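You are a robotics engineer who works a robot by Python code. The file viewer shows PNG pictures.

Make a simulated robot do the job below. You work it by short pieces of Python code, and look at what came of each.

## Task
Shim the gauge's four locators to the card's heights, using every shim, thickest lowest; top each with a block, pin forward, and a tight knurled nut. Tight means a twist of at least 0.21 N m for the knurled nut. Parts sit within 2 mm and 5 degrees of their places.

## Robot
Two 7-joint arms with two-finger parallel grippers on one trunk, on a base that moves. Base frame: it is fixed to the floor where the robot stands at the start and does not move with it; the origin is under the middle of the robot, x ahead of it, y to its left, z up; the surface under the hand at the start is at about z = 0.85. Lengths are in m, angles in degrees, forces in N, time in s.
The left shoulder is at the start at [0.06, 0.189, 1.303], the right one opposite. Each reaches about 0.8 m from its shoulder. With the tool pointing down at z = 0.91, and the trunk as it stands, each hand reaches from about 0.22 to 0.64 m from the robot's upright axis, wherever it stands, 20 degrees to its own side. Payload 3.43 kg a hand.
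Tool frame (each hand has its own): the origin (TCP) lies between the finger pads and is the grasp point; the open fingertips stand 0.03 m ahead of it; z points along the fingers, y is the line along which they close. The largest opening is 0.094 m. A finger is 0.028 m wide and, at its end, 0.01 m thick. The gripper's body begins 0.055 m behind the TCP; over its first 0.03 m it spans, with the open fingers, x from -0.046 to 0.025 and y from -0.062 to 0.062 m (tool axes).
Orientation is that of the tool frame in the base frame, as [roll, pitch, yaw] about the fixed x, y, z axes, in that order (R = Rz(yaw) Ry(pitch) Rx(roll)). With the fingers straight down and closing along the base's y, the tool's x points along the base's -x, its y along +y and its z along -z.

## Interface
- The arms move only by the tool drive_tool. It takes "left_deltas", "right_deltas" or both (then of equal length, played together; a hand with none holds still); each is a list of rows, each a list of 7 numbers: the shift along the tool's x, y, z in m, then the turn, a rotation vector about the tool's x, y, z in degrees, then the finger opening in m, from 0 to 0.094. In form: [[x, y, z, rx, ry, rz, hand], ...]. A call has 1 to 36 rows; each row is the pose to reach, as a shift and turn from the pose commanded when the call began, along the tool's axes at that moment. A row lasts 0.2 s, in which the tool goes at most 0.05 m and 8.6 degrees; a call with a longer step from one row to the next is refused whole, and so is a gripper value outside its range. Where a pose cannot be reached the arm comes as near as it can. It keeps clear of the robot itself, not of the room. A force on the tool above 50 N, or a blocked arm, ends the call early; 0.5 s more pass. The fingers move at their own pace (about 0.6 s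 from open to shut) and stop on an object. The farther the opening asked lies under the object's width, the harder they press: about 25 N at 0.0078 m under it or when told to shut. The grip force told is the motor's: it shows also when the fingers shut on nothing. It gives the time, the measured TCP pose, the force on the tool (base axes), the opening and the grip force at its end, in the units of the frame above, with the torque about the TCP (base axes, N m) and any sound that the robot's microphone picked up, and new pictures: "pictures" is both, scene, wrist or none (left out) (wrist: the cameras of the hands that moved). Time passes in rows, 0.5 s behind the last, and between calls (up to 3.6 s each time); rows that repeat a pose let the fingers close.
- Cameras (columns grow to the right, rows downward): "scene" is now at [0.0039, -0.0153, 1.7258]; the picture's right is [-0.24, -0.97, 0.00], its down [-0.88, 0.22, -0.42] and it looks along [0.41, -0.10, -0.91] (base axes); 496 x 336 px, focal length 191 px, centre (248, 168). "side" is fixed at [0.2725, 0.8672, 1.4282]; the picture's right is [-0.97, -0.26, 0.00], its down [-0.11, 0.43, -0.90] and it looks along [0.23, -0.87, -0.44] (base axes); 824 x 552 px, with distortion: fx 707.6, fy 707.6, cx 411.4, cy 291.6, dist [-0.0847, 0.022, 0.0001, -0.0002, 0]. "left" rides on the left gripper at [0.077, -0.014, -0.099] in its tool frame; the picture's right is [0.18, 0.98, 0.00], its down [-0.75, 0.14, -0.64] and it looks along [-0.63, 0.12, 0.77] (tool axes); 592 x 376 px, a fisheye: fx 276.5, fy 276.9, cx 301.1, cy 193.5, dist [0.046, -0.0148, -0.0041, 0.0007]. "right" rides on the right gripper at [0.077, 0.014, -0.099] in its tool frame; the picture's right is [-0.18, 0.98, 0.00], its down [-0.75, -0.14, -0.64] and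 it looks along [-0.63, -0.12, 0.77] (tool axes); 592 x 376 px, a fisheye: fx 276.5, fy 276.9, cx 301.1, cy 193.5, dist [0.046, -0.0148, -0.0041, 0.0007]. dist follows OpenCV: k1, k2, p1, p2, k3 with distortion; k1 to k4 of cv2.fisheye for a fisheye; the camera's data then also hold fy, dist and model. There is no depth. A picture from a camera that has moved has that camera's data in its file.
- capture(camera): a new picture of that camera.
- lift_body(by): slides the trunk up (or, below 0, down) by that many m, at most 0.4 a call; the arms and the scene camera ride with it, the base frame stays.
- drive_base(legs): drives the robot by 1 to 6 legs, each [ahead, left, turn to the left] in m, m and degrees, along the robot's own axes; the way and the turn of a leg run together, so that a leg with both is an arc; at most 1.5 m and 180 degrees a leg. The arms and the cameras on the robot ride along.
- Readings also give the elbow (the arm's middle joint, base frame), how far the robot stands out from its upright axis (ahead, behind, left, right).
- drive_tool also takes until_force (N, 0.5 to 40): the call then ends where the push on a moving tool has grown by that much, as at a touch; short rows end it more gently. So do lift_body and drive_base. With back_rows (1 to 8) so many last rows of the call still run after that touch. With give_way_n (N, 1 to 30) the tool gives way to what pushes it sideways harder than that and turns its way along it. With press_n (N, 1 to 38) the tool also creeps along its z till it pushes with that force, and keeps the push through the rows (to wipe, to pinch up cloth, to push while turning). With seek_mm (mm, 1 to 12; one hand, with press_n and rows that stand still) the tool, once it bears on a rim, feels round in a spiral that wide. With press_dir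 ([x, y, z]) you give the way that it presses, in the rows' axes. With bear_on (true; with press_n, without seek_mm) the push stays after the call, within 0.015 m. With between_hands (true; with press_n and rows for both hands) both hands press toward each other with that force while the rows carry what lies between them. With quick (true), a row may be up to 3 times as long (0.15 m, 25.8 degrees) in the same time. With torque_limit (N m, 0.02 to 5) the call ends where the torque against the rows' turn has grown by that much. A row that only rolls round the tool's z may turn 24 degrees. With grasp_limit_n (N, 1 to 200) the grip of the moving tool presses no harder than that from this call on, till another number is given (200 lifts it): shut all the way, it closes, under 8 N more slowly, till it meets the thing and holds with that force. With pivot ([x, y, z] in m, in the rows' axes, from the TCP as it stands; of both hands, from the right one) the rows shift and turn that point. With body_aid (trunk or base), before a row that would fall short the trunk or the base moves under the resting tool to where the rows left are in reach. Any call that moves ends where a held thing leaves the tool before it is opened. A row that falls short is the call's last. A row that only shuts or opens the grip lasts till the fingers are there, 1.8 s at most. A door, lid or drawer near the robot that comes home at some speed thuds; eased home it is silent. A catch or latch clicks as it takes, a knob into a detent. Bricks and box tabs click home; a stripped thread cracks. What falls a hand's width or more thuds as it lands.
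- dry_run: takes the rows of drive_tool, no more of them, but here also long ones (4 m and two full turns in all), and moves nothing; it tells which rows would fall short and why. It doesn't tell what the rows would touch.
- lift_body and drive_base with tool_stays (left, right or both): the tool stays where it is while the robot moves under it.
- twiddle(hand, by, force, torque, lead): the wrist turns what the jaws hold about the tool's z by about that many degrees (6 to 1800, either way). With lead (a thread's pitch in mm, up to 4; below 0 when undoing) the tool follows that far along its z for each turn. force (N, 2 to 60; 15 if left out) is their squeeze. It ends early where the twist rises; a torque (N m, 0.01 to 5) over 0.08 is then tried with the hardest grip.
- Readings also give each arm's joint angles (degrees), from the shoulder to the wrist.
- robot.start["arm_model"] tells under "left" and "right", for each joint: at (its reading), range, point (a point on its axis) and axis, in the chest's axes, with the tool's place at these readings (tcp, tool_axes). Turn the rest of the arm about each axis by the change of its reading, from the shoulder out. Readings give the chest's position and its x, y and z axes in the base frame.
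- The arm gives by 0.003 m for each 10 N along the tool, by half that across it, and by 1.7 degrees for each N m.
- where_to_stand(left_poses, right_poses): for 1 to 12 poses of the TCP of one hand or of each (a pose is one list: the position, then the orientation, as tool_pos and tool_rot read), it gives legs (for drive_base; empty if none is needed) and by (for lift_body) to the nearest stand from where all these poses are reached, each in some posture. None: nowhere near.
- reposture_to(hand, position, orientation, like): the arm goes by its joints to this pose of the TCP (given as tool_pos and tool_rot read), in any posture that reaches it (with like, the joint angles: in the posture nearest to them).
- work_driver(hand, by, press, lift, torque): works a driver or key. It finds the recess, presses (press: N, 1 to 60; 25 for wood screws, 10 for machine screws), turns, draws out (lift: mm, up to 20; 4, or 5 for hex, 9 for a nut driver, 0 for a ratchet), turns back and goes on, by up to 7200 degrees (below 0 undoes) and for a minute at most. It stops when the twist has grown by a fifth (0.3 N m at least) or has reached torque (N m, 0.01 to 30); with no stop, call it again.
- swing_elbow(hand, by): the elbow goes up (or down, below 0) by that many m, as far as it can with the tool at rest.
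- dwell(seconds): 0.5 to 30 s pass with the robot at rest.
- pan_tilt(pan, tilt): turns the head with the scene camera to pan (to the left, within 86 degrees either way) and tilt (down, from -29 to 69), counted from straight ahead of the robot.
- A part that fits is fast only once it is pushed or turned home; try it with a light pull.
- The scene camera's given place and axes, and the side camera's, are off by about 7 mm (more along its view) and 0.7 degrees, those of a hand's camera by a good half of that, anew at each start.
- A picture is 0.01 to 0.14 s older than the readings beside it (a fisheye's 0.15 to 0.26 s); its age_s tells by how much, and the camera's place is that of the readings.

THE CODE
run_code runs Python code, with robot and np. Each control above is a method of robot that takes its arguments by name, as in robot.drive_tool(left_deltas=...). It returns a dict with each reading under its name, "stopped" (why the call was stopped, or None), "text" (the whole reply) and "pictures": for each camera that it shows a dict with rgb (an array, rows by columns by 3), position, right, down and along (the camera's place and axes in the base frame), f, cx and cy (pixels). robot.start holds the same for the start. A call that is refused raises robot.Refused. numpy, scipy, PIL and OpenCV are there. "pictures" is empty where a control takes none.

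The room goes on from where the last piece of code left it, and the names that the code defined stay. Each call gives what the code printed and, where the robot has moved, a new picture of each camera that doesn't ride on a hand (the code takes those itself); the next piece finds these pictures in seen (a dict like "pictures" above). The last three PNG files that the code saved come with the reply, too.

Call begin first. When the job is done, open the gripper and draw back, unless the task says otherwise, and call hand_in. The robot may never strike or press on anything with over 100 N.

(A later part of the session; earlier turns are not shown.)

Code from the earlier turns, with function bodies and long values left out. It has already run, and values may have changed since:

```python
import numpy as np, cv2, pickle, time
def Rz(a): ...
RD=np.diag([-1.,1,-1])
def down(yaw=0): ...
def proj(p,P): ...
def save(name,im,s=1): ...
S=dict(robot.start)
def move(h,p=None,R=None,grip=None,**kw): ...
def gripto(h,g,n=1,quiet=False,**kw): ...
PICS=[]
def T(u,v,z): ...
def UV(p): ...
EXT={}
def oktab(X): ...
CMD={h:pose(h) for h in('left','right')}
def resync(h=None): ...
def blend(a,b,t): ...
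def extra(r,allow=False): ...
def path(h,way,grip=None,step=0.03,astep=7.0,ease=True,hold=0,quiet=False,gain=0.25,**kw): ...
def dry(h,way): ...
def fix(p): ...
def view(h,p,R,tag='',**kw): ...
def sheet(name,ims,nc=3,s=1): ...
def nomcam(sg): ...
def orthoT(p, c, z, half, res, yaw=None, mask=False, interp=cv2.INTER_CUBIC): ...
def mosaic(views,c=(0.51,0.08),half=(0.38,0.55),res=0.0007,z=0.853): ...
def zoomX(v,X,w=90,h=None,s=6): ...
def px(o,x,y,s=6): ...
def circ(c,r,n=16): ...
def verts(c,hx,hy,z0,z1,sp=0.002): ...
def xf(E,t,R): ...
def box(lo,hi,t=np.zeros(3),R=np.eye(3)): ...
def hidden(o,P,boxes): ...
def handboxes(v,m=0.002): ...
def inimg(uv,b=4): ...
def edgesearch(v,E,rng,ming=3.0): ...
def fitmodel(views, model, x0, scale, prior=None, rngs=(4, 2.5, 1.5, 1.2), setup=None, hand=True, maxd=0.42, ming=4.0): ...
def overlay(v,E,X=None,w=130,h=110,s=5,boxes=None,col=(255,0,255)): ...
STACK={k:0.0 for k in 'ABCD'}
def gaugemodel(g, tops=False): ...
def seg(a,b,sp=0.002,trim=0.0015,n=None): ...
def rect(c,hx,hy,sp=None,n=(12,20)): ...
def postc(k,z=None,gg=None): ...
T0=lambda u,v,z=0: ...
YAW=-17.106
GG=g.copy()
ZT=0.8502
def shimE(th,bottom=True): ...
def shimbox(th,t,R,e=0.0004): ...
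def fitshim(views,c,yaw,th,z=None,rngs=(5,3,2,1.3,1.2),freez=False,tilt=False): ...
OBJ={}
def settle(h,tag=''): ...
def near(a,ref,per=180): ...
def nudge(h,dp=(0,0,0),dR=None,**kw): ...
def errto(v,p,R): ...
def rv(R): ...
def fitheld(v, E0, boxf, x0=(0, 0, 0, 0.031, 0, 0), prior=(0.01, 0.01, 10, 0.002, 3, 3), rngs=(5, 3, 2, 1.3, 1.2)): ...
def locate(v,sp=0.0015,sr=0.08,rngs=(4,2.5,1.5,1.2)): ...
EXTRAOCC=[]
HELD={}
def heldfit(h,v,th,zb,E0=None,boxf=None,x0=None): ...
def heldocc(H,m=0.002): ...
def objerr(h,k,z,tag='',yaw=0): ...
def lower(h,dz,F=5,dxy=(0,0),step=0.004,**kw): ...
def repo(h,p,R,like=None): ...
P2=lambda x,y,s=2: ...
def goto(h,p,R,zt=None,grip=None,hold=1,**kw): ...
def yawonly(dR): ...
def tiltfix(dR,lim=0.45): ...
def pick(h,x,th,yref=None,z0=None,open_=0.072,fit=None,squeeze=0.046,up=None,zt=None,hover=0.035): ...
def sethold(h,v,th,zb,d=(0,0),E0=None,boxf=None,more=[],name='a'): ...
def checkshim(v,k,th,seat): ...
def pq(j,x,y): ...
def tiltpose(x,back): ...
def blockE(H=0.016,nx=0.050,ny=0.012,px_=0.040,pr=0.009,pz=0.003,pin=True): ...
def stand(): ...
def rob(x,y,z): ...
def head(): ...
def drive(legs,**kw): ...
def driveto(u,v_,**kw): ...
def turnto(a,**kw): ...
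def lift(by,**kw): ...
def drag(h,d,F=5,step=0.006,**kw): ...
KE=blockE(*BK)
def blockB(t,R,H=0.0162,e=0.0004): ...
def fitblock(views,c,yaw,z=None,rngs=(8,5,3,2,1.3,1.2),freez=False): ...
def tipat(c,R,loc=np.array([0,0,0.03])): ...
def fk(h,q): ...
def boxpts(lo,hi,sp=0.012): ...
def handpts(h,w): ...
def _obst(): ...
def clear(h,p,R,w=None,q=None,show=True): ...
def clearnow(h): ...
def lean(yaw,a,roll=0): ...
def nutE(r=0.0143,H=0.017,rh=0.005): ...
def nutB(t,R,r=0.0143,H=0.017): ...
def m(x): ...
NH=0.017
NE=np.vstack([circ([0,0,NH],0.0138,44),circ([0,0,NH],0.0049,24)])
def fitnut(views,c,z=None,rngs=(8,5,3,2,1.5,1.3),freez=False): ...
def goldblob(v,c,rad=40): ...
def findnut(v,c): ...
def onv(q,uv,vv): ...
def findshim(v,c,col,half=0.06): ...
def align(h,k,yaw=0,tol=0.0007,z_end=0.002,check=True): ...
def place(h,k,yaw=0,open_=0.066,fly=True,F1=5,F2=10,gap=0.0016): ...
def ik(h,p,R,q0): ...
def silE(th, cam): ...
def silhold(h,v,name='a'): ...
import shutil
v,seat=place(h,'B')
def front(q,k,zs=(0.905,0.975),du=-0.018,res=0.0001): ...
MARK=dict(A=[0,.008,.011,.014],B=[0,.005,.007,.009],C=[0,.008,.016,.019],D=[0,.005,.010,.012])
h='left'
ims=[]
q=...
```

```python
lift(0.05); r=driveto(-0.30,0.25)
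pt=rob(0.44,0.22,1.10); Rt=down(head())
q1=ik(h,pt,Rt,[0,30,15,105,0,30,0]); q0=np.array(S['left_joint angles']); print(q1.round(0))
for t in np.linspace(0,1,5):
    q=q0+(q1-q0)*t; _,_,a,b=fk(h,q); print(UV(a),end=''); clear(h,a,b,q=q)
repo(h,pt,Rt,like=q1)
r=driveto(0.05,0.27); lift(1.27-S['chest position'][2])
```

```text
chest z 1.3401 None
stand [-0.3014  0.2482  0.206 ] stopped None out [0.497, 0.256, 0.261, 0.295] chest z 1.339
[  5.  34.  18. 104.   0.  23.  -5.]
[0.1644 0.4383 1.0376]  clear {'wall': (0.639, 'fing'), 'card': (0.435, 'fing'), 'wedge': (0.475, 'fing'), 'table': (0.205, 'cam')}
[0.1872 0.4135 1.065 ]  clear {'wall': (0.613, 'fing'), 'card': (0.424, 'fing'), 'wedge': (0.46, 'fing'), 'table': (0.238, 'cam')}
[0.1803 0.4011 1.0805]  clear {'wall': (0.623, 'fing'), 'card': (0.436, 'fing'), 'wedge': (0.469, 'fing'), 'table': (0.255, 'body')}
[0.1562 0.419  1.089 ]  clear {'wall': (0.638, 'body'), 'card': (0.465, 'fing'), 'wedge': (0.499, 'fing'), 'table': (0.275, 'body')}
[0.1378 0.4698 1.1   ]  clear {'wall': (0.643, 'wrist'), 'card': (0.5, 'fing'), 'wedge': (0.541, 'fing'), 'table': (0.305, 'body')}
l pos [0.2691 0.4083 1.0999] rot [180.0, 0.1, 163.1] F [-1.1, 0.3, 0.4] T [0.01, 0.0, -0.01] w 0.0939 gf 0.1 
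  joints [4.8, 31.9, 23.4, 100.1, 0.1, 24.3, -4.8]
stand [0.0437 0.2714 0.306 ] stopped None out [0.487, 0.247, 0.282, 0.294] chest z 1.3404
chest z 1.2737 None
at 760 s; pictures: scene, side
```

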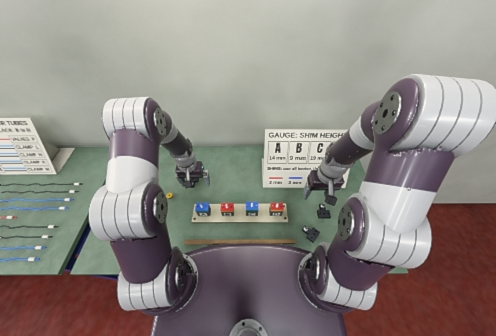

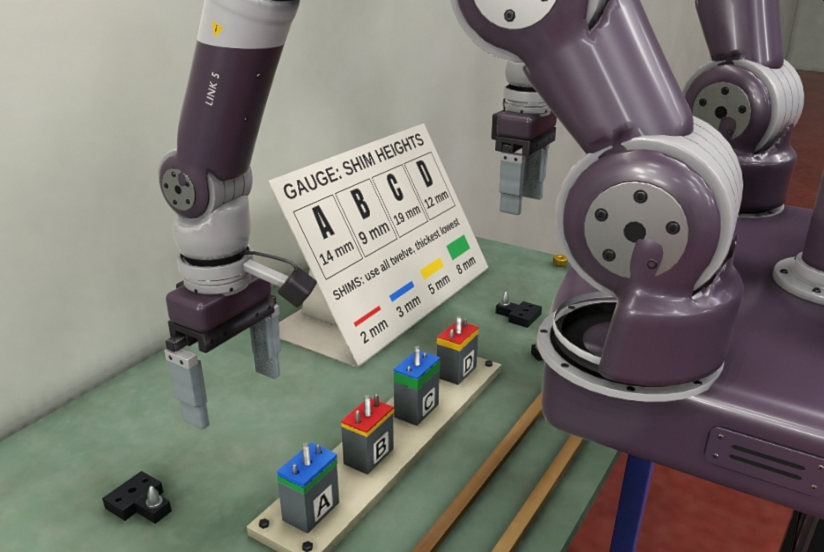

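```python
KH=0.0162
KE180=xf(KE,np.zeros(3),Rz(180))
boxk=lambda t,R: blockB(t,R@Rz(180))
MOREK=[(np.array([-0.052,-0.014,-0.002]),np.array([0,0.014,KH+0.004])),(np.array([-0.047,-0.008,0]),np.array([-0.030,0.008,0.042]))]
def fitk(v,x,rngs):
    y,i=fitblock([v],x,x[2]+180,rngs=rngs); y[2]-=180; return y,i
def pickblock(h,x,yref,zt=None):
    x=np.array(x,float); x[2]=near(x[2]-180,yref,360)
    v,zb,d=pick(h,x,KH,yref=x[2],fit=fitk,up=0.002,squeeze=0.043,zt=zt,hover=0.04)
    xh,ih=sethold(h,v,KH,zb,d,E0=KE180,boxf=boxk,more=MOREK); print('  F',S[h+'_mean force']); return xh,ih
def placeblock(h,k):
    v,seat=place(h,k,F1=6,F2=12,gap=0.001)
    c=postc(k,seat,GG); EXTRAOCC.extend([(lo,hi,c,Rz(YAW)) for lo,hi in MOREK]); locate(v)
    x,i=fitblock([v],c,YAW+180,z=seat,rngs=(3,2,1.3,1.2),freez=True); print('  rests',(UV(np.r_[x[:2],x[3]]-c)*1000).round(2),round(x[2]-YAW-180,2),round(i['med'],2),STACK)
    save('c',overlay(v,i['E'],None,160,150,5,i['B']))
xh,ih=pickblock(h,OBJ['k4'],YAW,zt=1.0)
```

```text
seen [0.6028 0.5619] -0.3 175 0.24
  err [-1.  -1.7 -4.5] [ 0.09  0.12 -0.07]
   >> stopped in row 7 (left hand): the force on the tool changed by as much as was asked; the commanded pose now lies on the row's line, as far along as the tool got
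l pos [0.7412 0.3596 0.8807] rot [180.0, 0.1, 162.8] F [-0.2, -0.4, 0.4] T [0.03, -0.01, 0.0] w 0.0719 gf 0.0 STOP: stopped in row 7 (left hand): the force on the tool changed by as much as was asked; the commanded pose now lies on the row's line, as far along as the tool got
  in tool [ 0.1  1.2 31.2] F [-0.33, -0.05, -0.01]
l pos [0.7391 0.3593 0.8799] rot [-179.7, 0.1, 162.8] F [0.1, 0.0, 0.7] T [-0.06, -0.01, 0.01] w 0.0555 gf 24.9 
  held [-0.76  0.56 31.34] [ 0.05 -0.05 -0.15] 148 0.29 w 0.0555
  F [0.46, -0.05, -3.55]
at 772 s; pictures: scene, side, p0.png, a.png
```

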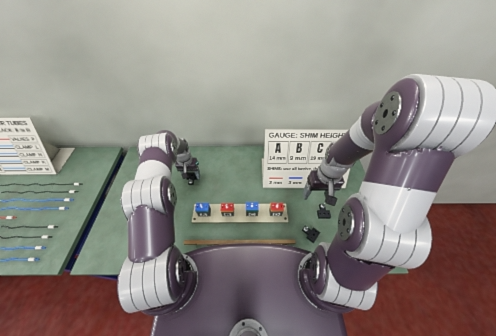

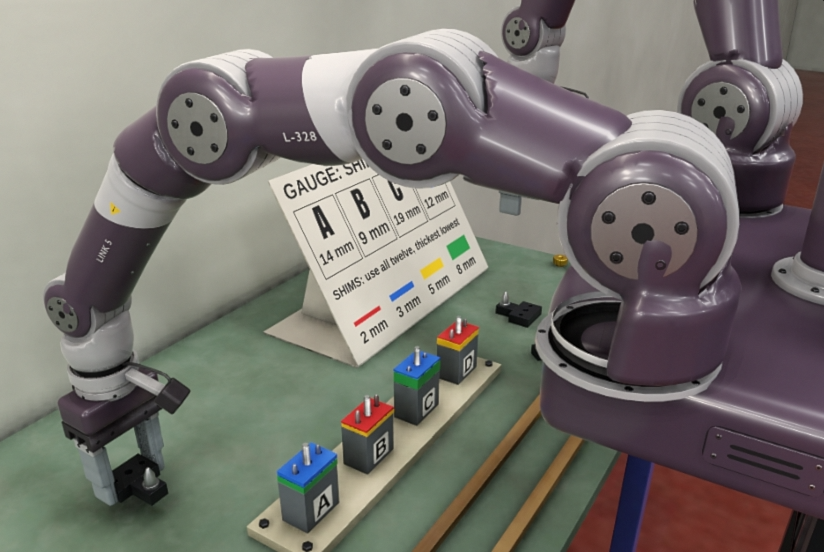

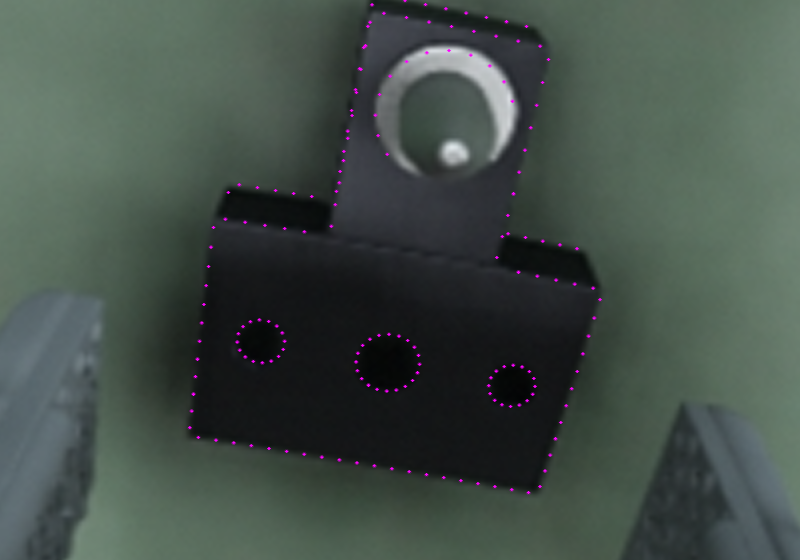

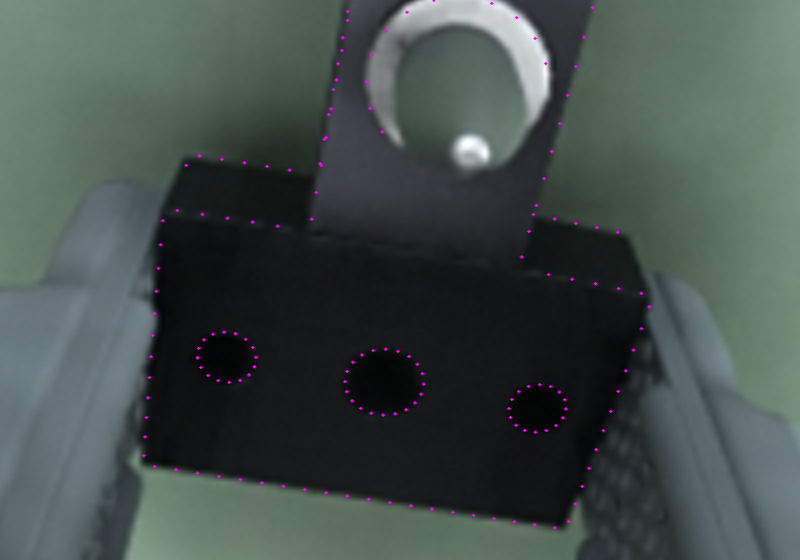

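```python
placeblock(h,'A')
```

```text
loc [ 0.07  0.54 -0.01] [ 0.02 -0.05  0.06] 203 0.15 | obj err uvz [ 0.26 -0.86  1.19] rot [ 0.09 -0.1   0.17]
  slip [ 0.1 -0.1] 0.29
  loc [-0.66 -0.   -0.47] [ 0.02 -0.02  0.06] 200 0.16 | obj err uvz [-0.06  0.21  0.51] rot [ 0.07  0.39 -0.35]
  loc [ 0.67  0.12 -0.58] [ 0.02 -0.05  0.08] 198 0.14 | obj err uvz [ 0.12  0.22 -0.77] rot [0.07 0.4  0.16]
  loc [-0.18  0.17 -1.08] [ 0.04 -0.05  0.12] 188 0.16 | obj err uvz [  0.02   0.39 -17.85] rot [0.08 0.35 0.16]
  loc [ 0.13  0.39 -0.71] [ 0.01 -0.06  0.04] 182 0.14 | obj err uvz [-0.83  0.16 -3.42] rot [0.02 0.4  0.14]
  loc [-0.07 -0.16 -0.06] [-0.01 -0.05  0.1 ] 182 0.14 | obj err uvz [-0.77  0.18 -1.41] rot [0.03 0.34 0.16]
  loc [-0.58  0.31  0.11] [ 0.06 -0.04  0.08] 180 0.14 | obj err uvz [0.07 0.15 0.65] rot [0.05 0.44 0.18]
  rests [-0.35 -0.21 -0.96] 0.07 0.24 {'A': 0.030199999999999998, 'B': 0.009000000000000001, 'C': 0.019, 'D': 0.012}
at 788 s; pictures: scene, side, b.png, c.png
```

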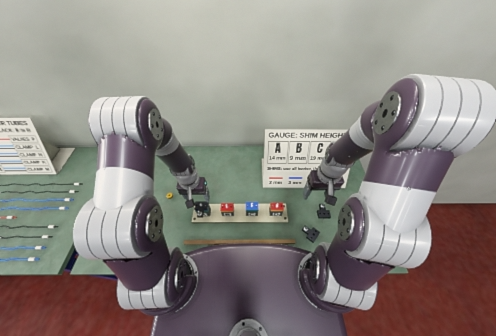

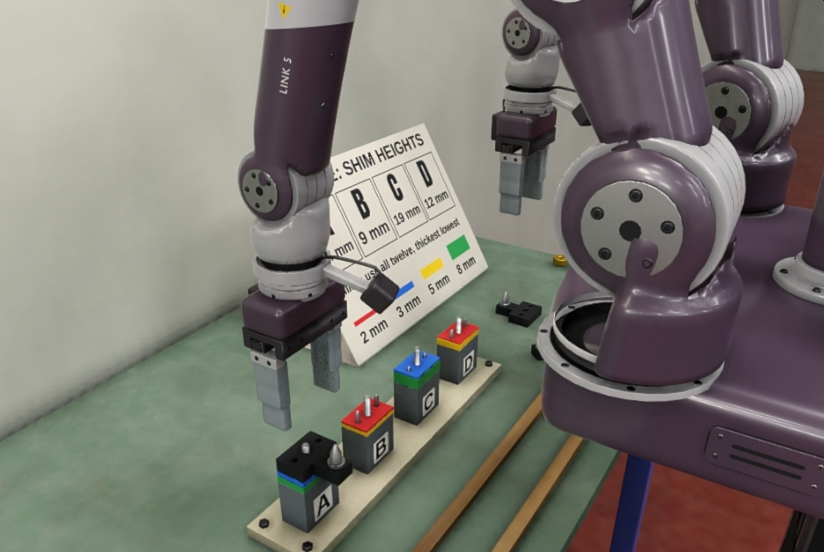

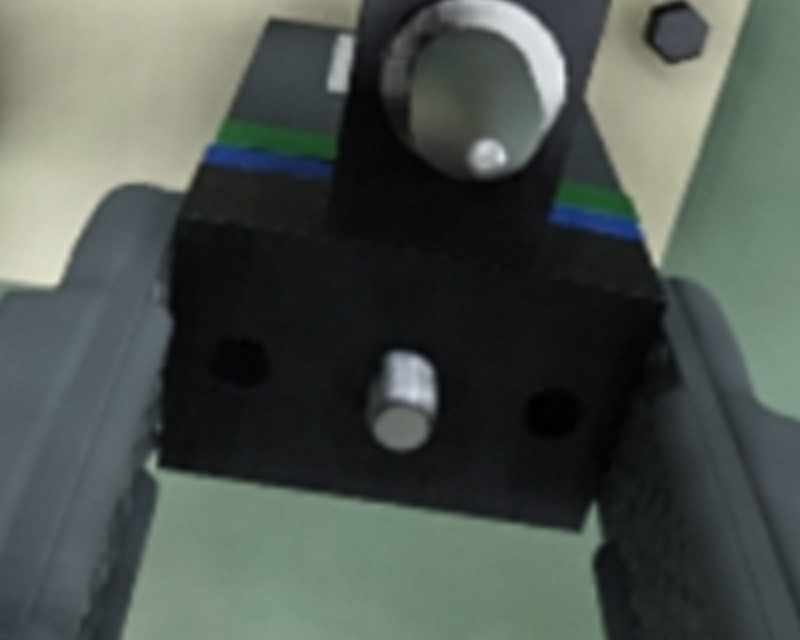

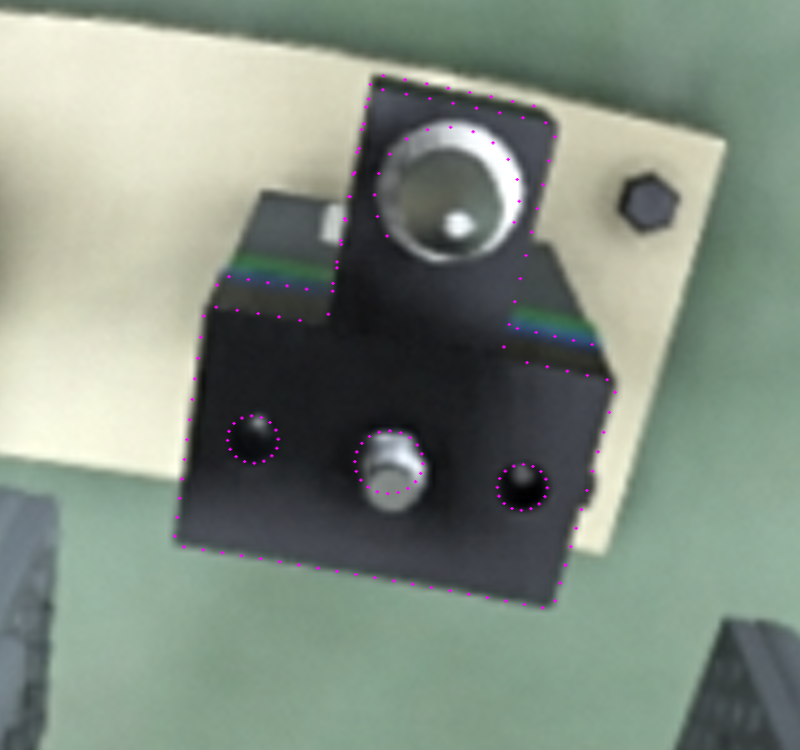

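```python
move('left',rob(0.38,0.19,1.09),down(head()),quiet=True)
r=driveto(-0.08,0.27); r=driveto(-0.08,-0.02)
path('right',[(rob(0.33,-0.42,1.10),down(head()-20)),(rob(0.20,-0.55,1.10),down(head()-60))]); print(S['right_joint angles'])
VK2=[view(h,T(0.36,0.0,1.04),down(YAW-30)),view(h,T(0.31,-0.08,1.02),down(YAW+40))]; print(S['left_joint angles'])
ims=[]
for n,(u,v_,a) in dict(k1=(0.4015,-0.0827,-1),k2=(0.308,-0.009,45),k3=(0.262,-0.130,-100)).items():
    x,i=fitblock(VK2+[PICS[16]],T(u,v_,0),YAW+a,rngs=(10,8,5,3,2,1.3,1.2)); OBJ[n]=x; print(n,UV([x[0],x[1],0]),x[2]-YAW,i['n'],i['med'])
    ims+=[overlay(q,i['E'],None,120,120,3,i['B']) for q in VK2]
sheet('a',ims[::2]+ims[1::2],3)
```

```text
stand [-0.0777  0.2706  0.606 ] stopped None out [0.425, 0.252, 0.261, 0.295] chest z 1.2726
stand [-0.0816 -0.0282  0.106 ] stopped None out [0.425, 0.252, 0.257, 0.292] chest z 1.2731
r pos [-0.0579 -0.5891  1.1   ] rot [179.8, 0.1, 103.1] F [-0.3, 0.1, 0.7] T [-0.04, -0.04, 0.01] w 0.0658 gf 0.0 
[69.5, 32.3, 4.9, 109.3, 0.4, 33.3, -9.9]
229 aim [ 0.3441 -0.1059  1.04  ] err [ 0.4 -1.9  0.3] rot [-0.14 -0.08 -0.23]
230 aim [ 0.2728 -0.1676  1.02  ] err [-0.3 -1.  -1.7] rot [ 0.19  0.11 -0.37]
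[-36.1, 36.7, 24.6, 90.3, 0.1, 28.4, 75.4]
k1 [ 0.4016 -0.083   0.    ] -0.8782843441541672 342 0.2365906364260727
k2 [ 0.3061 -0.0137  0.    ] 49.20836923800703 466 0.24312776651372792
k3 [ 0.2644 -0.1308  0.    ] -98.54753866590121 394 0.22684977983882226
at 805 s; pictures: scene, side, a.png
```

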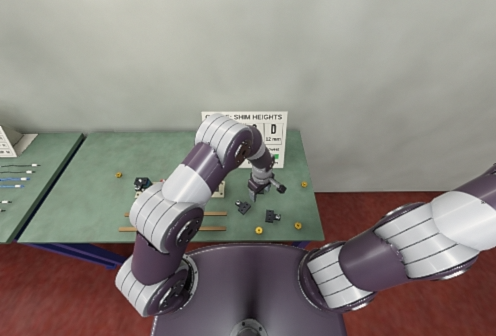

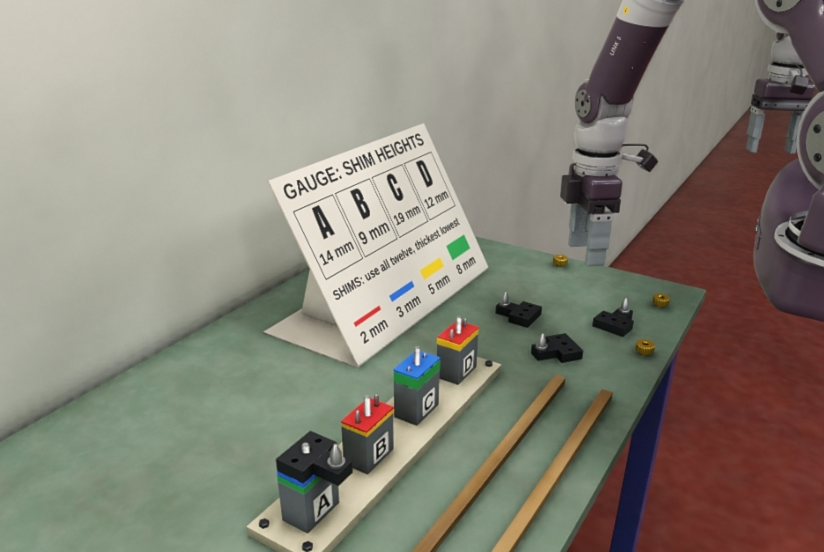

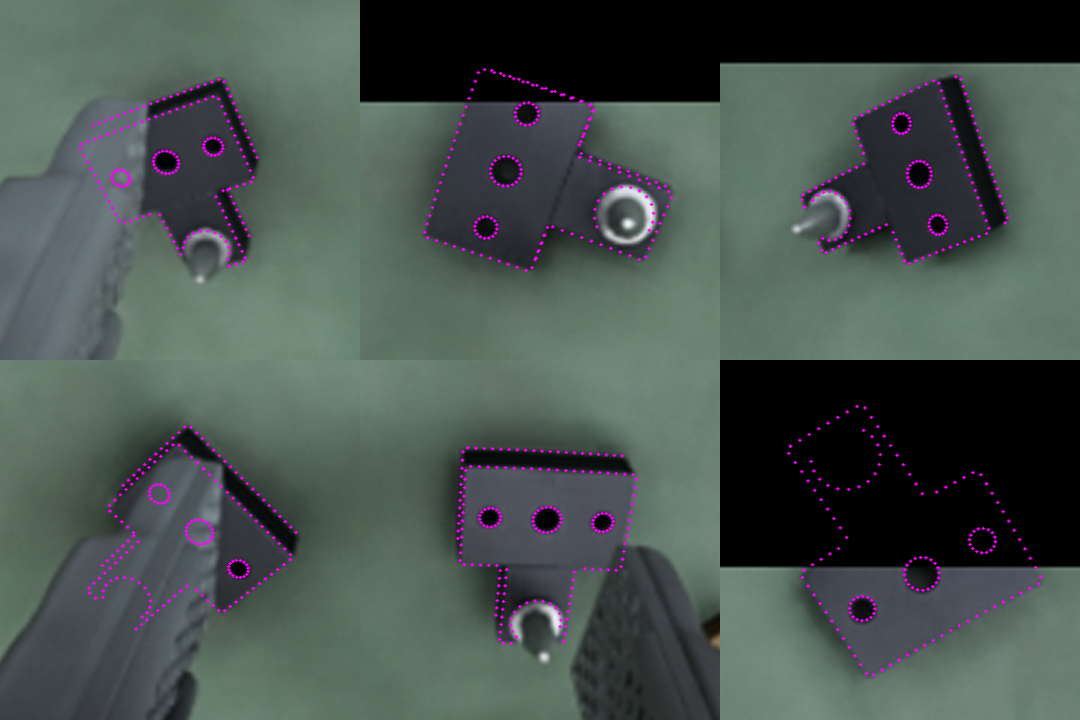

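```python
def pickblock(h,x,yref,zt=None):
    x=np.array(x,float); x[2]=near(x[2]-180,yref,360)
    v,zb,d=pick(h,x,KH,yref=x[2],fit=fitk,up=0.002,squeeze=0.043,zt=zt,hover=0.04)
    zb=0.5*(0.0314+d[2])
    xh,ih=sethold(h,v,KH,zb,d,E0=KE180,boxf=boxk,more=MOREK); print('  F',S[h+'_mean force'],S[h+'_joint angles']); return xh,ih
xh,ih=pickblock(h,OBJ['k3'],YAW+80,zt=1.0)
if ih['med']<0.45:
    path(h,[(CMD[h][0]*[1,1,0]+[0,0,1.02],None),(T(0.36,0.1,1.05),down(YAW))],quiet=True)
    placeblock(h,'B')
```

```text
seen [ 0.2646 -0.1303] 81.5 176 0.19
  err [-0.5 -1.5 -6.5] [0.04 0.16 0.06]
   >> stopped in row 5 (left hand): the force on the tool changed by as much as was asked; the commanded pose now lies on the row's line, as far along as the tool got
l pos [ 0.2139 -0.2019  0.8806] rot [-179.9, 0.0, -115.7] F [0.2, -0.7, -0.1] T [0.01, 0.0, 0.0] w 0.0713 gf 0.1 STOP: stopped in row 5 (left hand): the force on the tool changed by as much as was asked; the commanded pose now lies on the row's line, as far along as the tool got
  in tool [-0.7  0.3 31.7] F [-0.06, 0.12, 0.35]
l pos [ 0.2139 -0.2046  0.8815] rot [179.7, 0.0, -115.8] F [-0.6, -0.1, 0.6] T [-0.03, -0.07, -0.02] w 0.0557 gf 24.6 
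  held [-0.95  0.38 31.71] [0.13 0.21 0.18] 150 0.21 w 0.0557
  F [0.11, -0.22, -3.48] [-45.4, 53.1, 28.3, 79.9, 0.7, 18.9, 125.9]
  loc [-0.09 -0.7  -0.07] [-0.01 -0.02  0.02] 257 0.15 | obj err uvz [-0.6  -0.37  0.98] rot [-0.03 -0.16 -0.11]
  slip [-0.08 -0.03] 0.26
  loc [ 1.08  0.61 -0.1 ] [ 0.01 -0.06  0.02] 257 0.15 | obj err uvz [0.09 0.09 0.52] rot [-0.03 -0.16 -0.11]
  loc [-0.02 -0.1  -0.07] [ 0.04 -0.03 -0.01] 256 0.14 | obj err uvz [-0.01  0.35 -0.65] rot [-0.04 -0.12  0.39]
   >> stopped in row 6 (left hand): the force on the tool changed by as much as was asked; the commanded pose now lies on the row's line, as far along as the tool got
l pos [0.4963 0.2284 0.9834] rot [180.0, -0.1, 162.6] F [-0.6, -1.1, -3.3] T [-0.04, -0.04, 0.02] w 0.0557 gf 25.1 STOP: stopped in row 6 (left hand): the force on the tool changed by as much as was asked; the commanded pose now lies on the row's line, as far along as the tool got
  loc [ 0.02 -0.15  1.17] [ 0.03 -0.02  0.07] 252 0.15 | obj err uvz [  1.32  -0.17 -23.07] rot [-0.06 -0.1   0.38]
  loc [-0.17 -0.13  0.07] [ 0.03 -0.02  0.03] 245 0.14 | obj err uvz [ -0.13  -0.26 -16.22] rot [-0.04 -0.11  0.37]
  loc [-0.7   0.02 -0.45] [ 0.04 -0.04  0.03] 238 0.14 | obj err uvz [-0.53  0.31  0.45] rot [-0.15 -0.    0.37]
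  rests [ 0.6  -0.23 -1.12] 0.05 0.22 {'A': 0.030199999999999998, 'B': 0.0252, 'C': 0.019, 'D': 0.012}
at 838 s; pictures: scene, side, a.png, b.png, c.png
```

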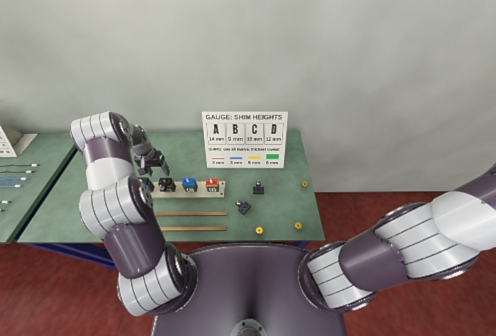

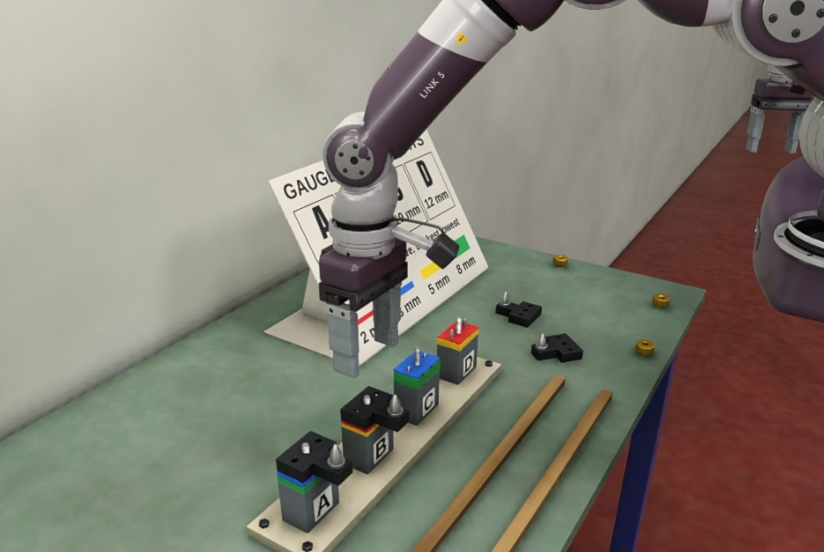

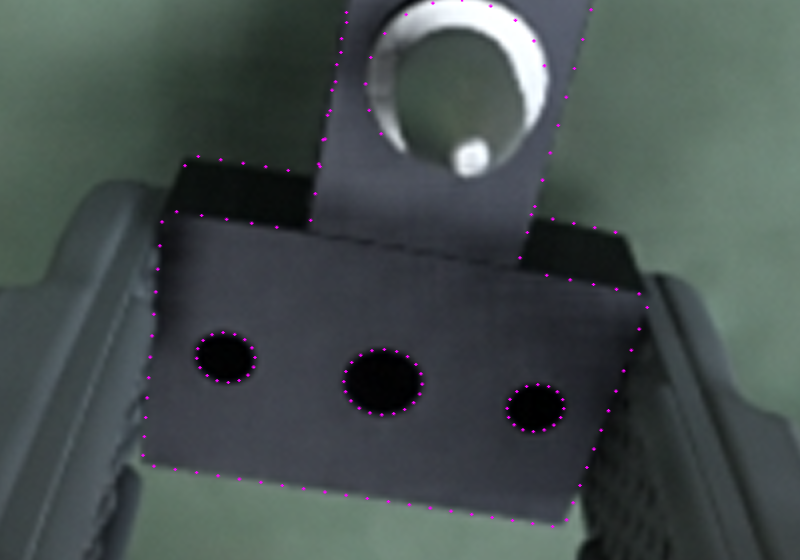

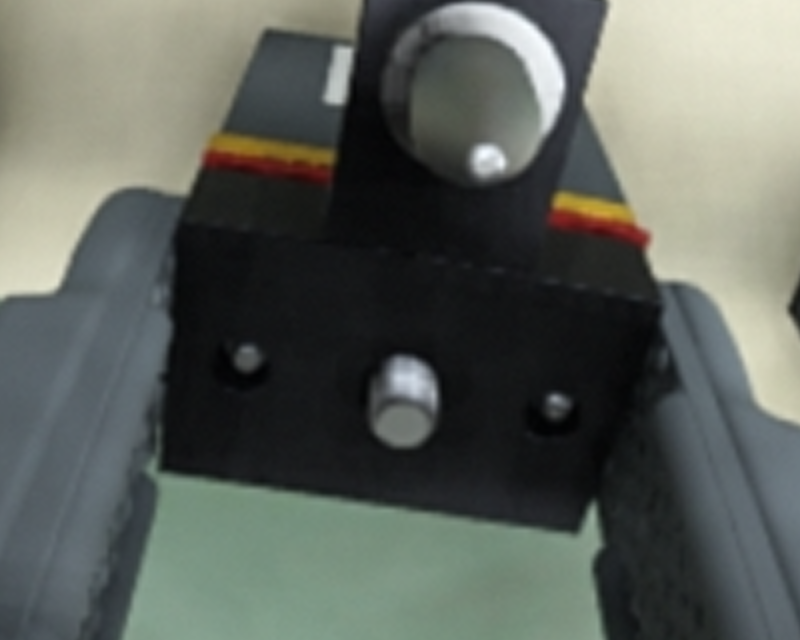

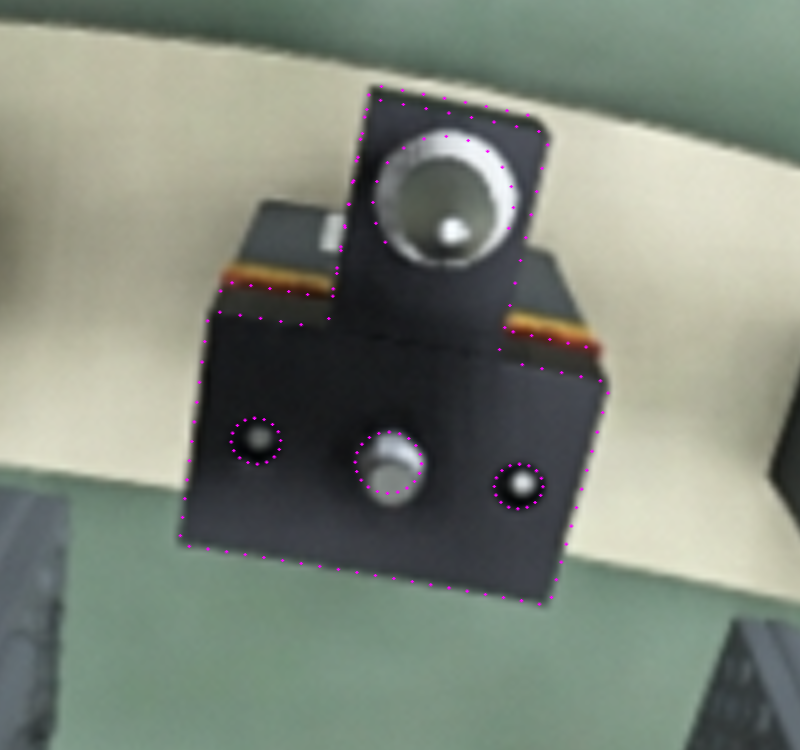

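```python
path(h,[(T(0.40,0.30,1.05),None),(T(0.33,0.05,1.05),down(YAW-70))],quiet=True)
xh,ih=pickblock(h,OBJ['k2'],YAW-130,zt=1.03)
if ih['med']<0.45:
    path(h,[(CMD[h][0]*[1,1,0]+[0,0,1.045],None),(T(0.33,0.05,1.05),down(YAW-50)),(T(0.38,0.15,1.05),down(YAW))],quiet=True)
    placeblock(h,'C')
```

```text
seen [ 0.3058 -0.0141] -130.6 174 0.22
  err [ 0.4 -0.7 -7.2] [ 0.06  0.2  -0.1 ]
   >> stopped in row 6 (left hand): the force on the tool changed by as much as was asked; the commanded pose now lies on the row's line, as far along as the tool got
l pos [ 0.2897 -0.1048  0.8797] rot [179.8, -0.2, 32.6] F [-0.2, -0.4, -0.6] T [0.02, 0.01, 0.02] w 0.0717 gf 0.1 STOP: stopped in row 6 (left hand): the force on the tool changed by as much as was asked; the commanded pose now lies on the row's line, as far along as the tool got
  in tool [-0.3 -1.6 31.9] F [-0.09, -0.42, -0.14]
l pos [ 0.2894 -0.1055  0.8818] rot [-179.9, -0.2, 32.5] F [-0.7, -0.4, -0.3] T [0.03, 0.07, 0.0] w 0.0557 gf 24.9 
  held [-0.18  0.01 31.98] [ 0.38  0.19 -0.01] 138 0.29 w 0.0557
  F [-0.1, 0.43, -3.47] [-28.2, 46.9, 35.5, 84.8, -0.3, 12.6, -102.1]
  loc [ 0.15 -0.44 -0.  ] [-0.1 -0.   0. ] 241 0.15 | obj err uvz [ 0.34 -0.76 -0.49] rot [ 0.03 -0.04  0.09]
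  slip [-0.02  0.26] 0.25
  loc [-0.18  0.12  0.38] [-0.08  0.01 -0.06] 236 0.14 | obj err uvz [-0.67  0.58  0.17] rot [-0.02 -0.09  0.08]
  loc [-0.18  0.18 -0.12] [-0.08  0.02 -0.04] 241 0.16 | obj err uvz [ 0.14 -0.86 -0.33] rot [-0.01 -0.1   0.08]
  loc [-0.08 -0.17 -0.39] [-0.11  0.03 -0.04] 238 0.15 | obj err uvz [-0.06  0.67 -0.45] rot [-0.01 -0.09  0.09]
  loc [-0.53 -0.85  0.2 ] [ 0.02  0.04 -0.04] 234 0.14 | obj err uvz [ -0.38   0.96 -16.98] rot [-0.13 -0.1   0.08]
  loc [-0.24  0.81  0.25] [-0.11  0.02  0.01] 232 0.13 | obj err uvz [-0.72  0.58  0.39] rot [ 0.06 -0.18  0.09]
  rests [ 0.61 -0.33 -0.3 ] 0.28 0.19 {'A': 0.030199999999999998, 'B': 0.0252, 'C': 0.035199999999999995, 'D': 0.012}
at 875 s; pictures: scene, side, a.png, b.png, c.png
```

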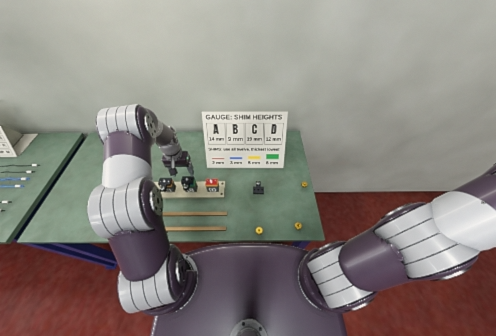

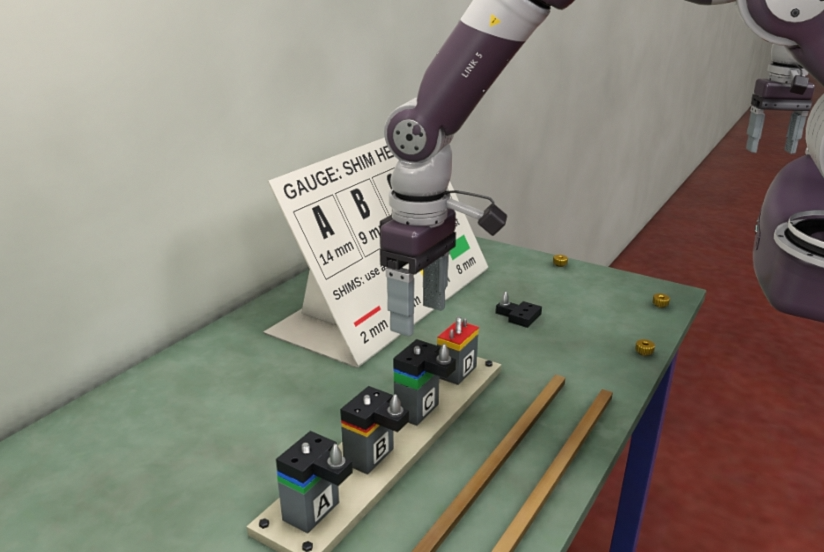

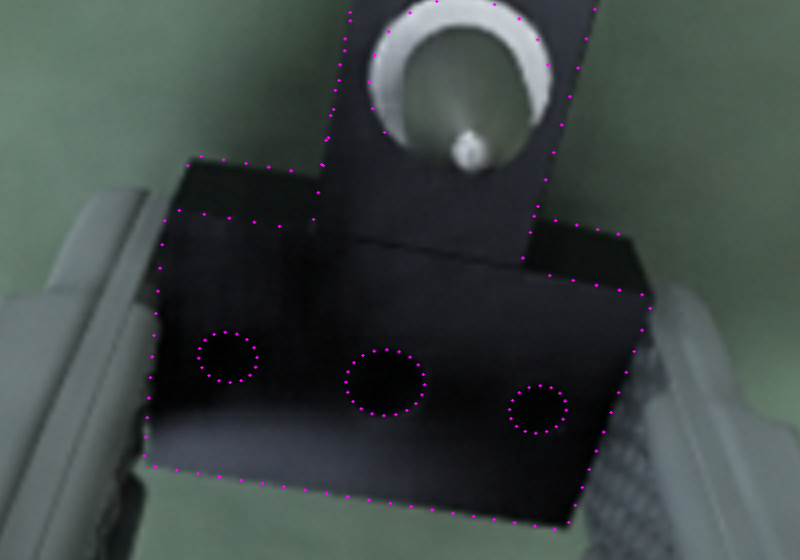

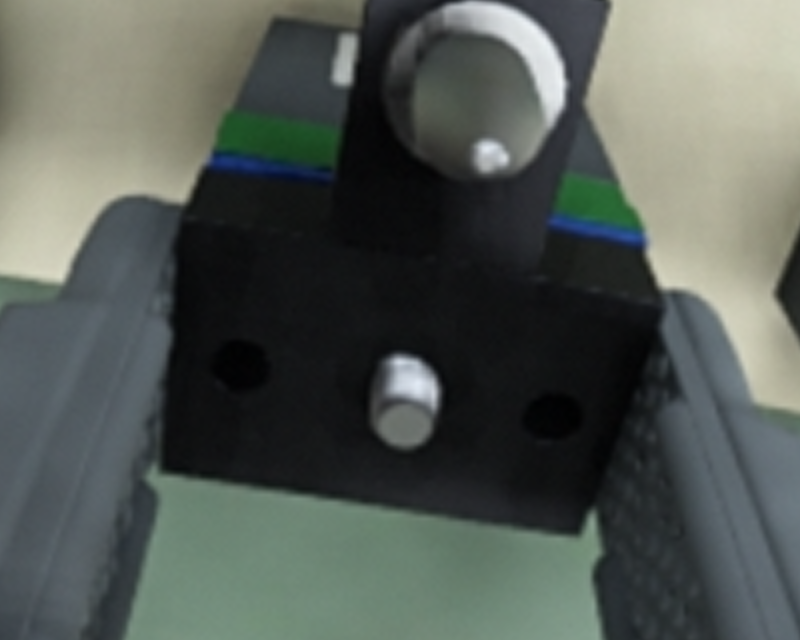

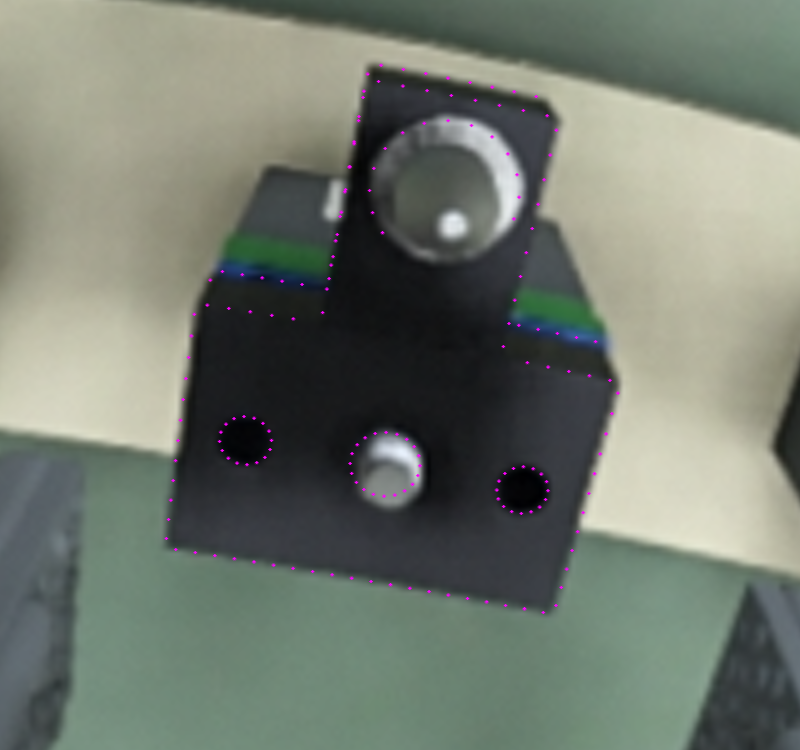

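```python
path(h,[(T(0.40,0.20,1.05),None),(T(0.39,0.0,1.03),down(YAW-90))],quiet=True)
xh,ih=pickblock(h,OBJ['k1'],YAW-180,zt=1.0)
if ih['med']<0.45:
    path(h,[(CMD[h][0]*[1,1,0]+[0,0,0.97],None),(T(0.38,-0.05,1.0),down(YAW-90)),(T(0.39,0.0,1.045),down(YAW))],quiet=True)
    placeblock(h,'D')
```

```text
seen [ 0.4014 -0.0832] -181.2 175 0.23
  err [-0.5  0.3 -6.7] [-0.01  0.07 -0.39]
   >> stopped in row 4 (left hand): the force on the tool changed by as much as was asked; the commanded pose now lies on the row's line, as far along as the tool got
l pos [ 0.3592 -0.1967  0.8794] rot [180.0, -0.1, -18.4] F [0.2, 0.4, 1.0] T [-0.01, -0.03, 0.01] w 0.0716 gf 0.1 STOP: stopped in row 4 (left hand): the force on the tool changed by as much as was asked; the commanded pose now lies on the row's line, as far along as the tool got
  in tool [-0.4  0.2 31.4] F [-0.01, -0.07, -0.1]
l pos [ 0.3591 -0.1949  0.8816] rot [-179.9, -0.1, -18.4] F [0.8, -0.3, -0.6] T [-0.05, 0.01, 0.01] w 0.0554 gf 24.7 
  held [-0.25  0.24 31.38] [0.11 0.21 0.12] 147 0.31 w 0.0554
  F [-0.25, -0.11, -3.61] [-30.0, 64.9, 21.6, 58.8, 0.0, 34.8, -151.6]
  loc [ 0.2  -0.19  0.94] [0.07 0.01 0.06] 146 0.13 | obj err uvz [-1.77  0.77 -1.73] rot [ 0.06  0.01 -0.08]
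  slip [0.1  0.15] 0.23
  loc [ 0.59 -0.4   0.59] [0.05 0.03 0.03] 150 0.13 | obj err uvz [ 0.4  -0.75  0.04] rot [ 0.05 -0.06 -0.09]
  loc [-0.12 -0.2  -0.29] [0.05 0.03 0.04] 142 0.13 | obj err uvz [1.38 0.15 0.45] rot [ 0.07 -0.01 -0.1 ]
  loc [-1.1  -0.17  0.13] [0.06 0.05 0.04] 141 0.12 | obj err uvz [0.21 0.07 0.33] rot [ 0.07  0.02 -0.09]
  loc [0.02 0.11 0.44] [0.09 0.01 0.07] 144 0.13 | obj err uvz [ -0.4   -0.24 -16.91] rot [ 0.04 -0.   -0.1 ]
  loc [0.18 0.31 0.4 ] [0.04 0.03 0.01] 135 0.11 | obj err uvz [ 0.16  0.49 -6.32] rot [ 0.07  0.03 -0.09]
  loc [ 0.43 -0.13  0.5 ] [0.01 0.02 0.06] 133 0.12 | obj err uvz [-0.68  0.3   0.34] rot [ 0.12  0.04 -0.08]
  rests [ 0.51 -0.08 -0.35] 0.34 0.23 {'A': 0.030199999999999998, 'B': 0.0252, 'C': 0.035199999999999995, 'D': 0.0282}
at 914 s; pictures: scene, side, a.png, b.png, c.png
```

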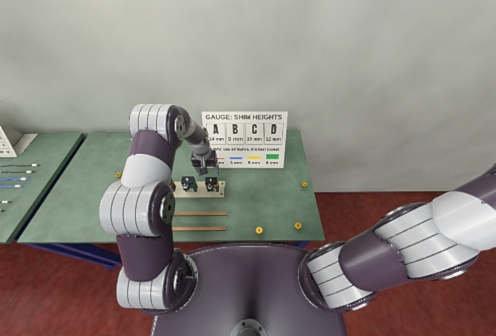

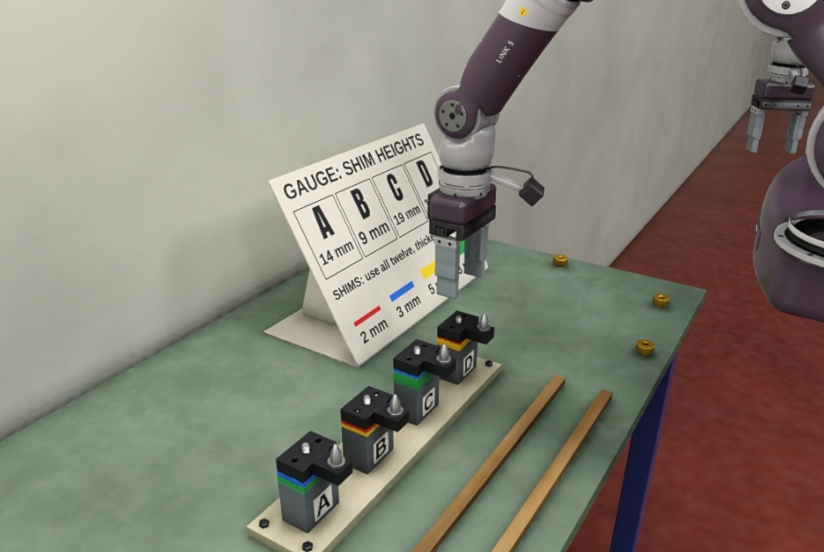

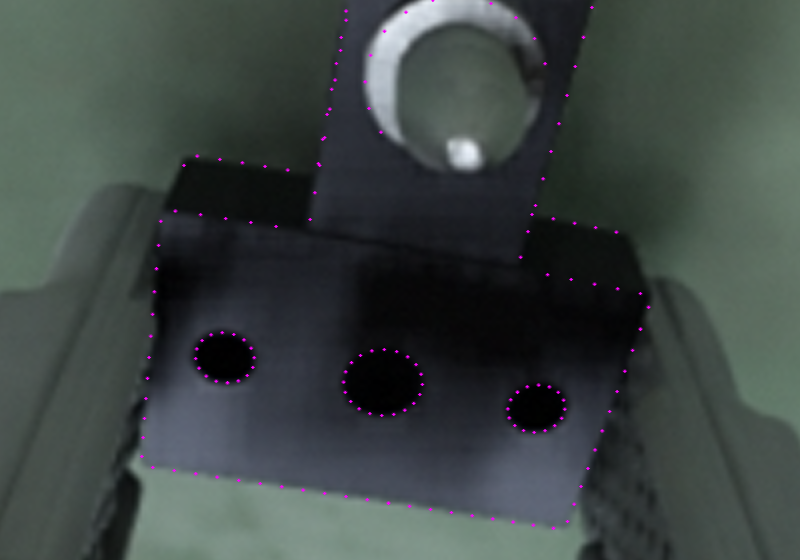

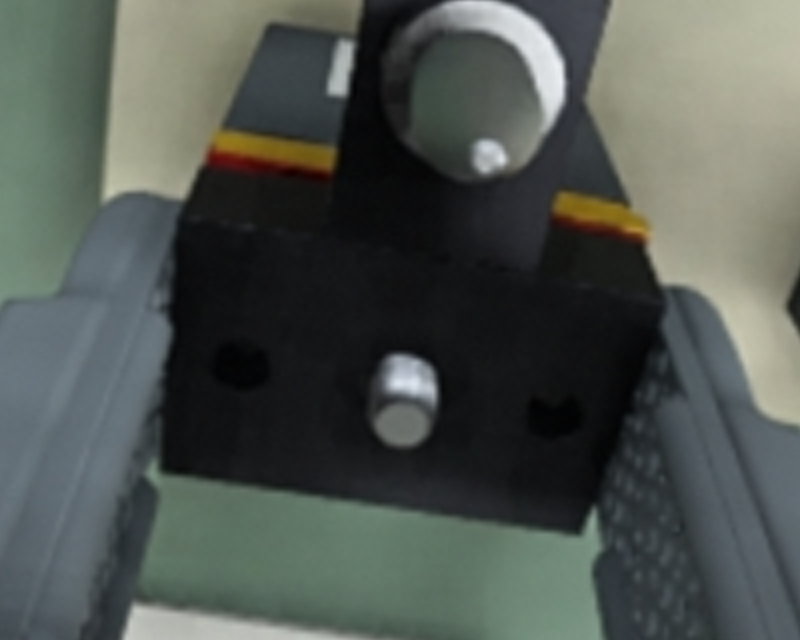

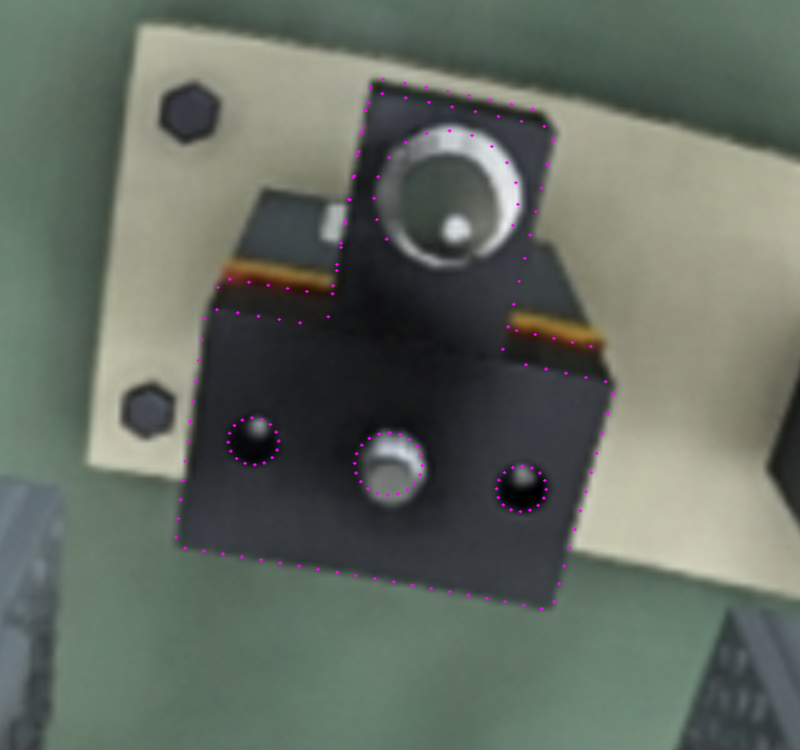

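```python
def picknut(h,c,yaw,zt=1.0):
    R=down(yaw); zg=ZT+0.036
    goto(h,[c[0],c[1],zg+0.04],R,grip=0.044,quiet=True,zt=zt)
    v=settle(h); x,i=findnut(v,c); print('  seen',UV([x[0],x[1],0])[:2],i['n'],round(i['med'],2)); save('p0',overlay(v,i['E'],None,160,120,4))
    if i['med']>0.6: raise RuntimeError('bad fit')
    off=R@np.array([0,0.0004,0])
    for z in (zg+0.016,zg+0.006,zg):
        dp,dR=errto(v,np.array([x[0],x[1],z])-off,R); dp[:2]*=1 if z>zg+0.01 else 0.7
        r=nudge(h,dp,tiltfix(dR,0.3) if z>zg+0.003 else None,until_force=4,step=0.006,ease=False)
        if r['stopped'] or r['short']: raise RuntimeError('stopped')
        v=settle(h); x,i=fitnut([v],x,rngs=(4,3,2,1.5,1.3)); d=v['etR'].T@(np.array([x[0],x[1],ZT])-v['etp']); print('  in tool',(d*1000).round(1),round(i['med'],2))
    gripto(h,0.017,n=2); v2=settle(h); zb=0.5*(d[2]+v2['etp'][2]-ZT)
    nudge(h,[0,0,0.03],step=0.01); v=settle(h)
    xh,ih=fitheld(v,NE,lambda t,R:[],x0=(d[0],0.0004,0,zb,0,0),prior=(.01,.01,0.001,0.0003,0.2,0.2),rngs=(4,3,2,1.5,1.3))
    print('  held',(xh[[0,1,3]]*1000).round(2),'zb',round(zb*1000,1),ih['n'],round(ih['med'],2),'w',S[h+'_gripper_width'],S[h+'_joint angles'])
    HELD[h]=dict(t=ih['t'],R=RD.copy(),th=NH,dyaw=0,E0=NE,boxf=lambda t,R:[],more=[],x=xh,nut=True)
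    save('a',overlay(v,ih['E'],None,130,110,6)); return xh,ih
def heldocc(H,m=0.002):
    if H.get('nut'): return [box([-0.016,-0.016,0],[0.016,0.016,NH+m],H['t'],H['R'])]
    return [box([-0.018-m,-0.028-m,-m],[0.018+m,0.028+m,H['th']+m],H['t'],H['R'])]+[(lo,hi,H['t'],H['R']) for lo,hi in H.get('more',[])]
move(h,T(0.36,0.05,1.04),None,quiet=True)
xh,ih=picknut(h,T(0.192,-0.067,0),YAW-30)
```

```text
seen [ 0.1973 -0.0788] 67 0.41
  in tool [-0.1 -0.9 52.9] 0.39
  in tool [ 0.  -1.2 40.1] 0.5
  in tool [-0.3  0.4 37. ] 0.33
l pos [ 0.1652 -0.1333  0.8875] rot [179.8, 0.0, 133.0] F [0.2, 0.4, -0.1] T [0.01, -0.02, 0.01] w 0.0271 gf 24.9 
  held [-0.19  0.49 37.43] zb 37.3 52 0.41 w 0.0271 [-47.6, 37.3, 44.3, 92.2, -1.3, 6.1, 18.8]
at 927 s; pictures: scene, side, p0.png, a.png
```

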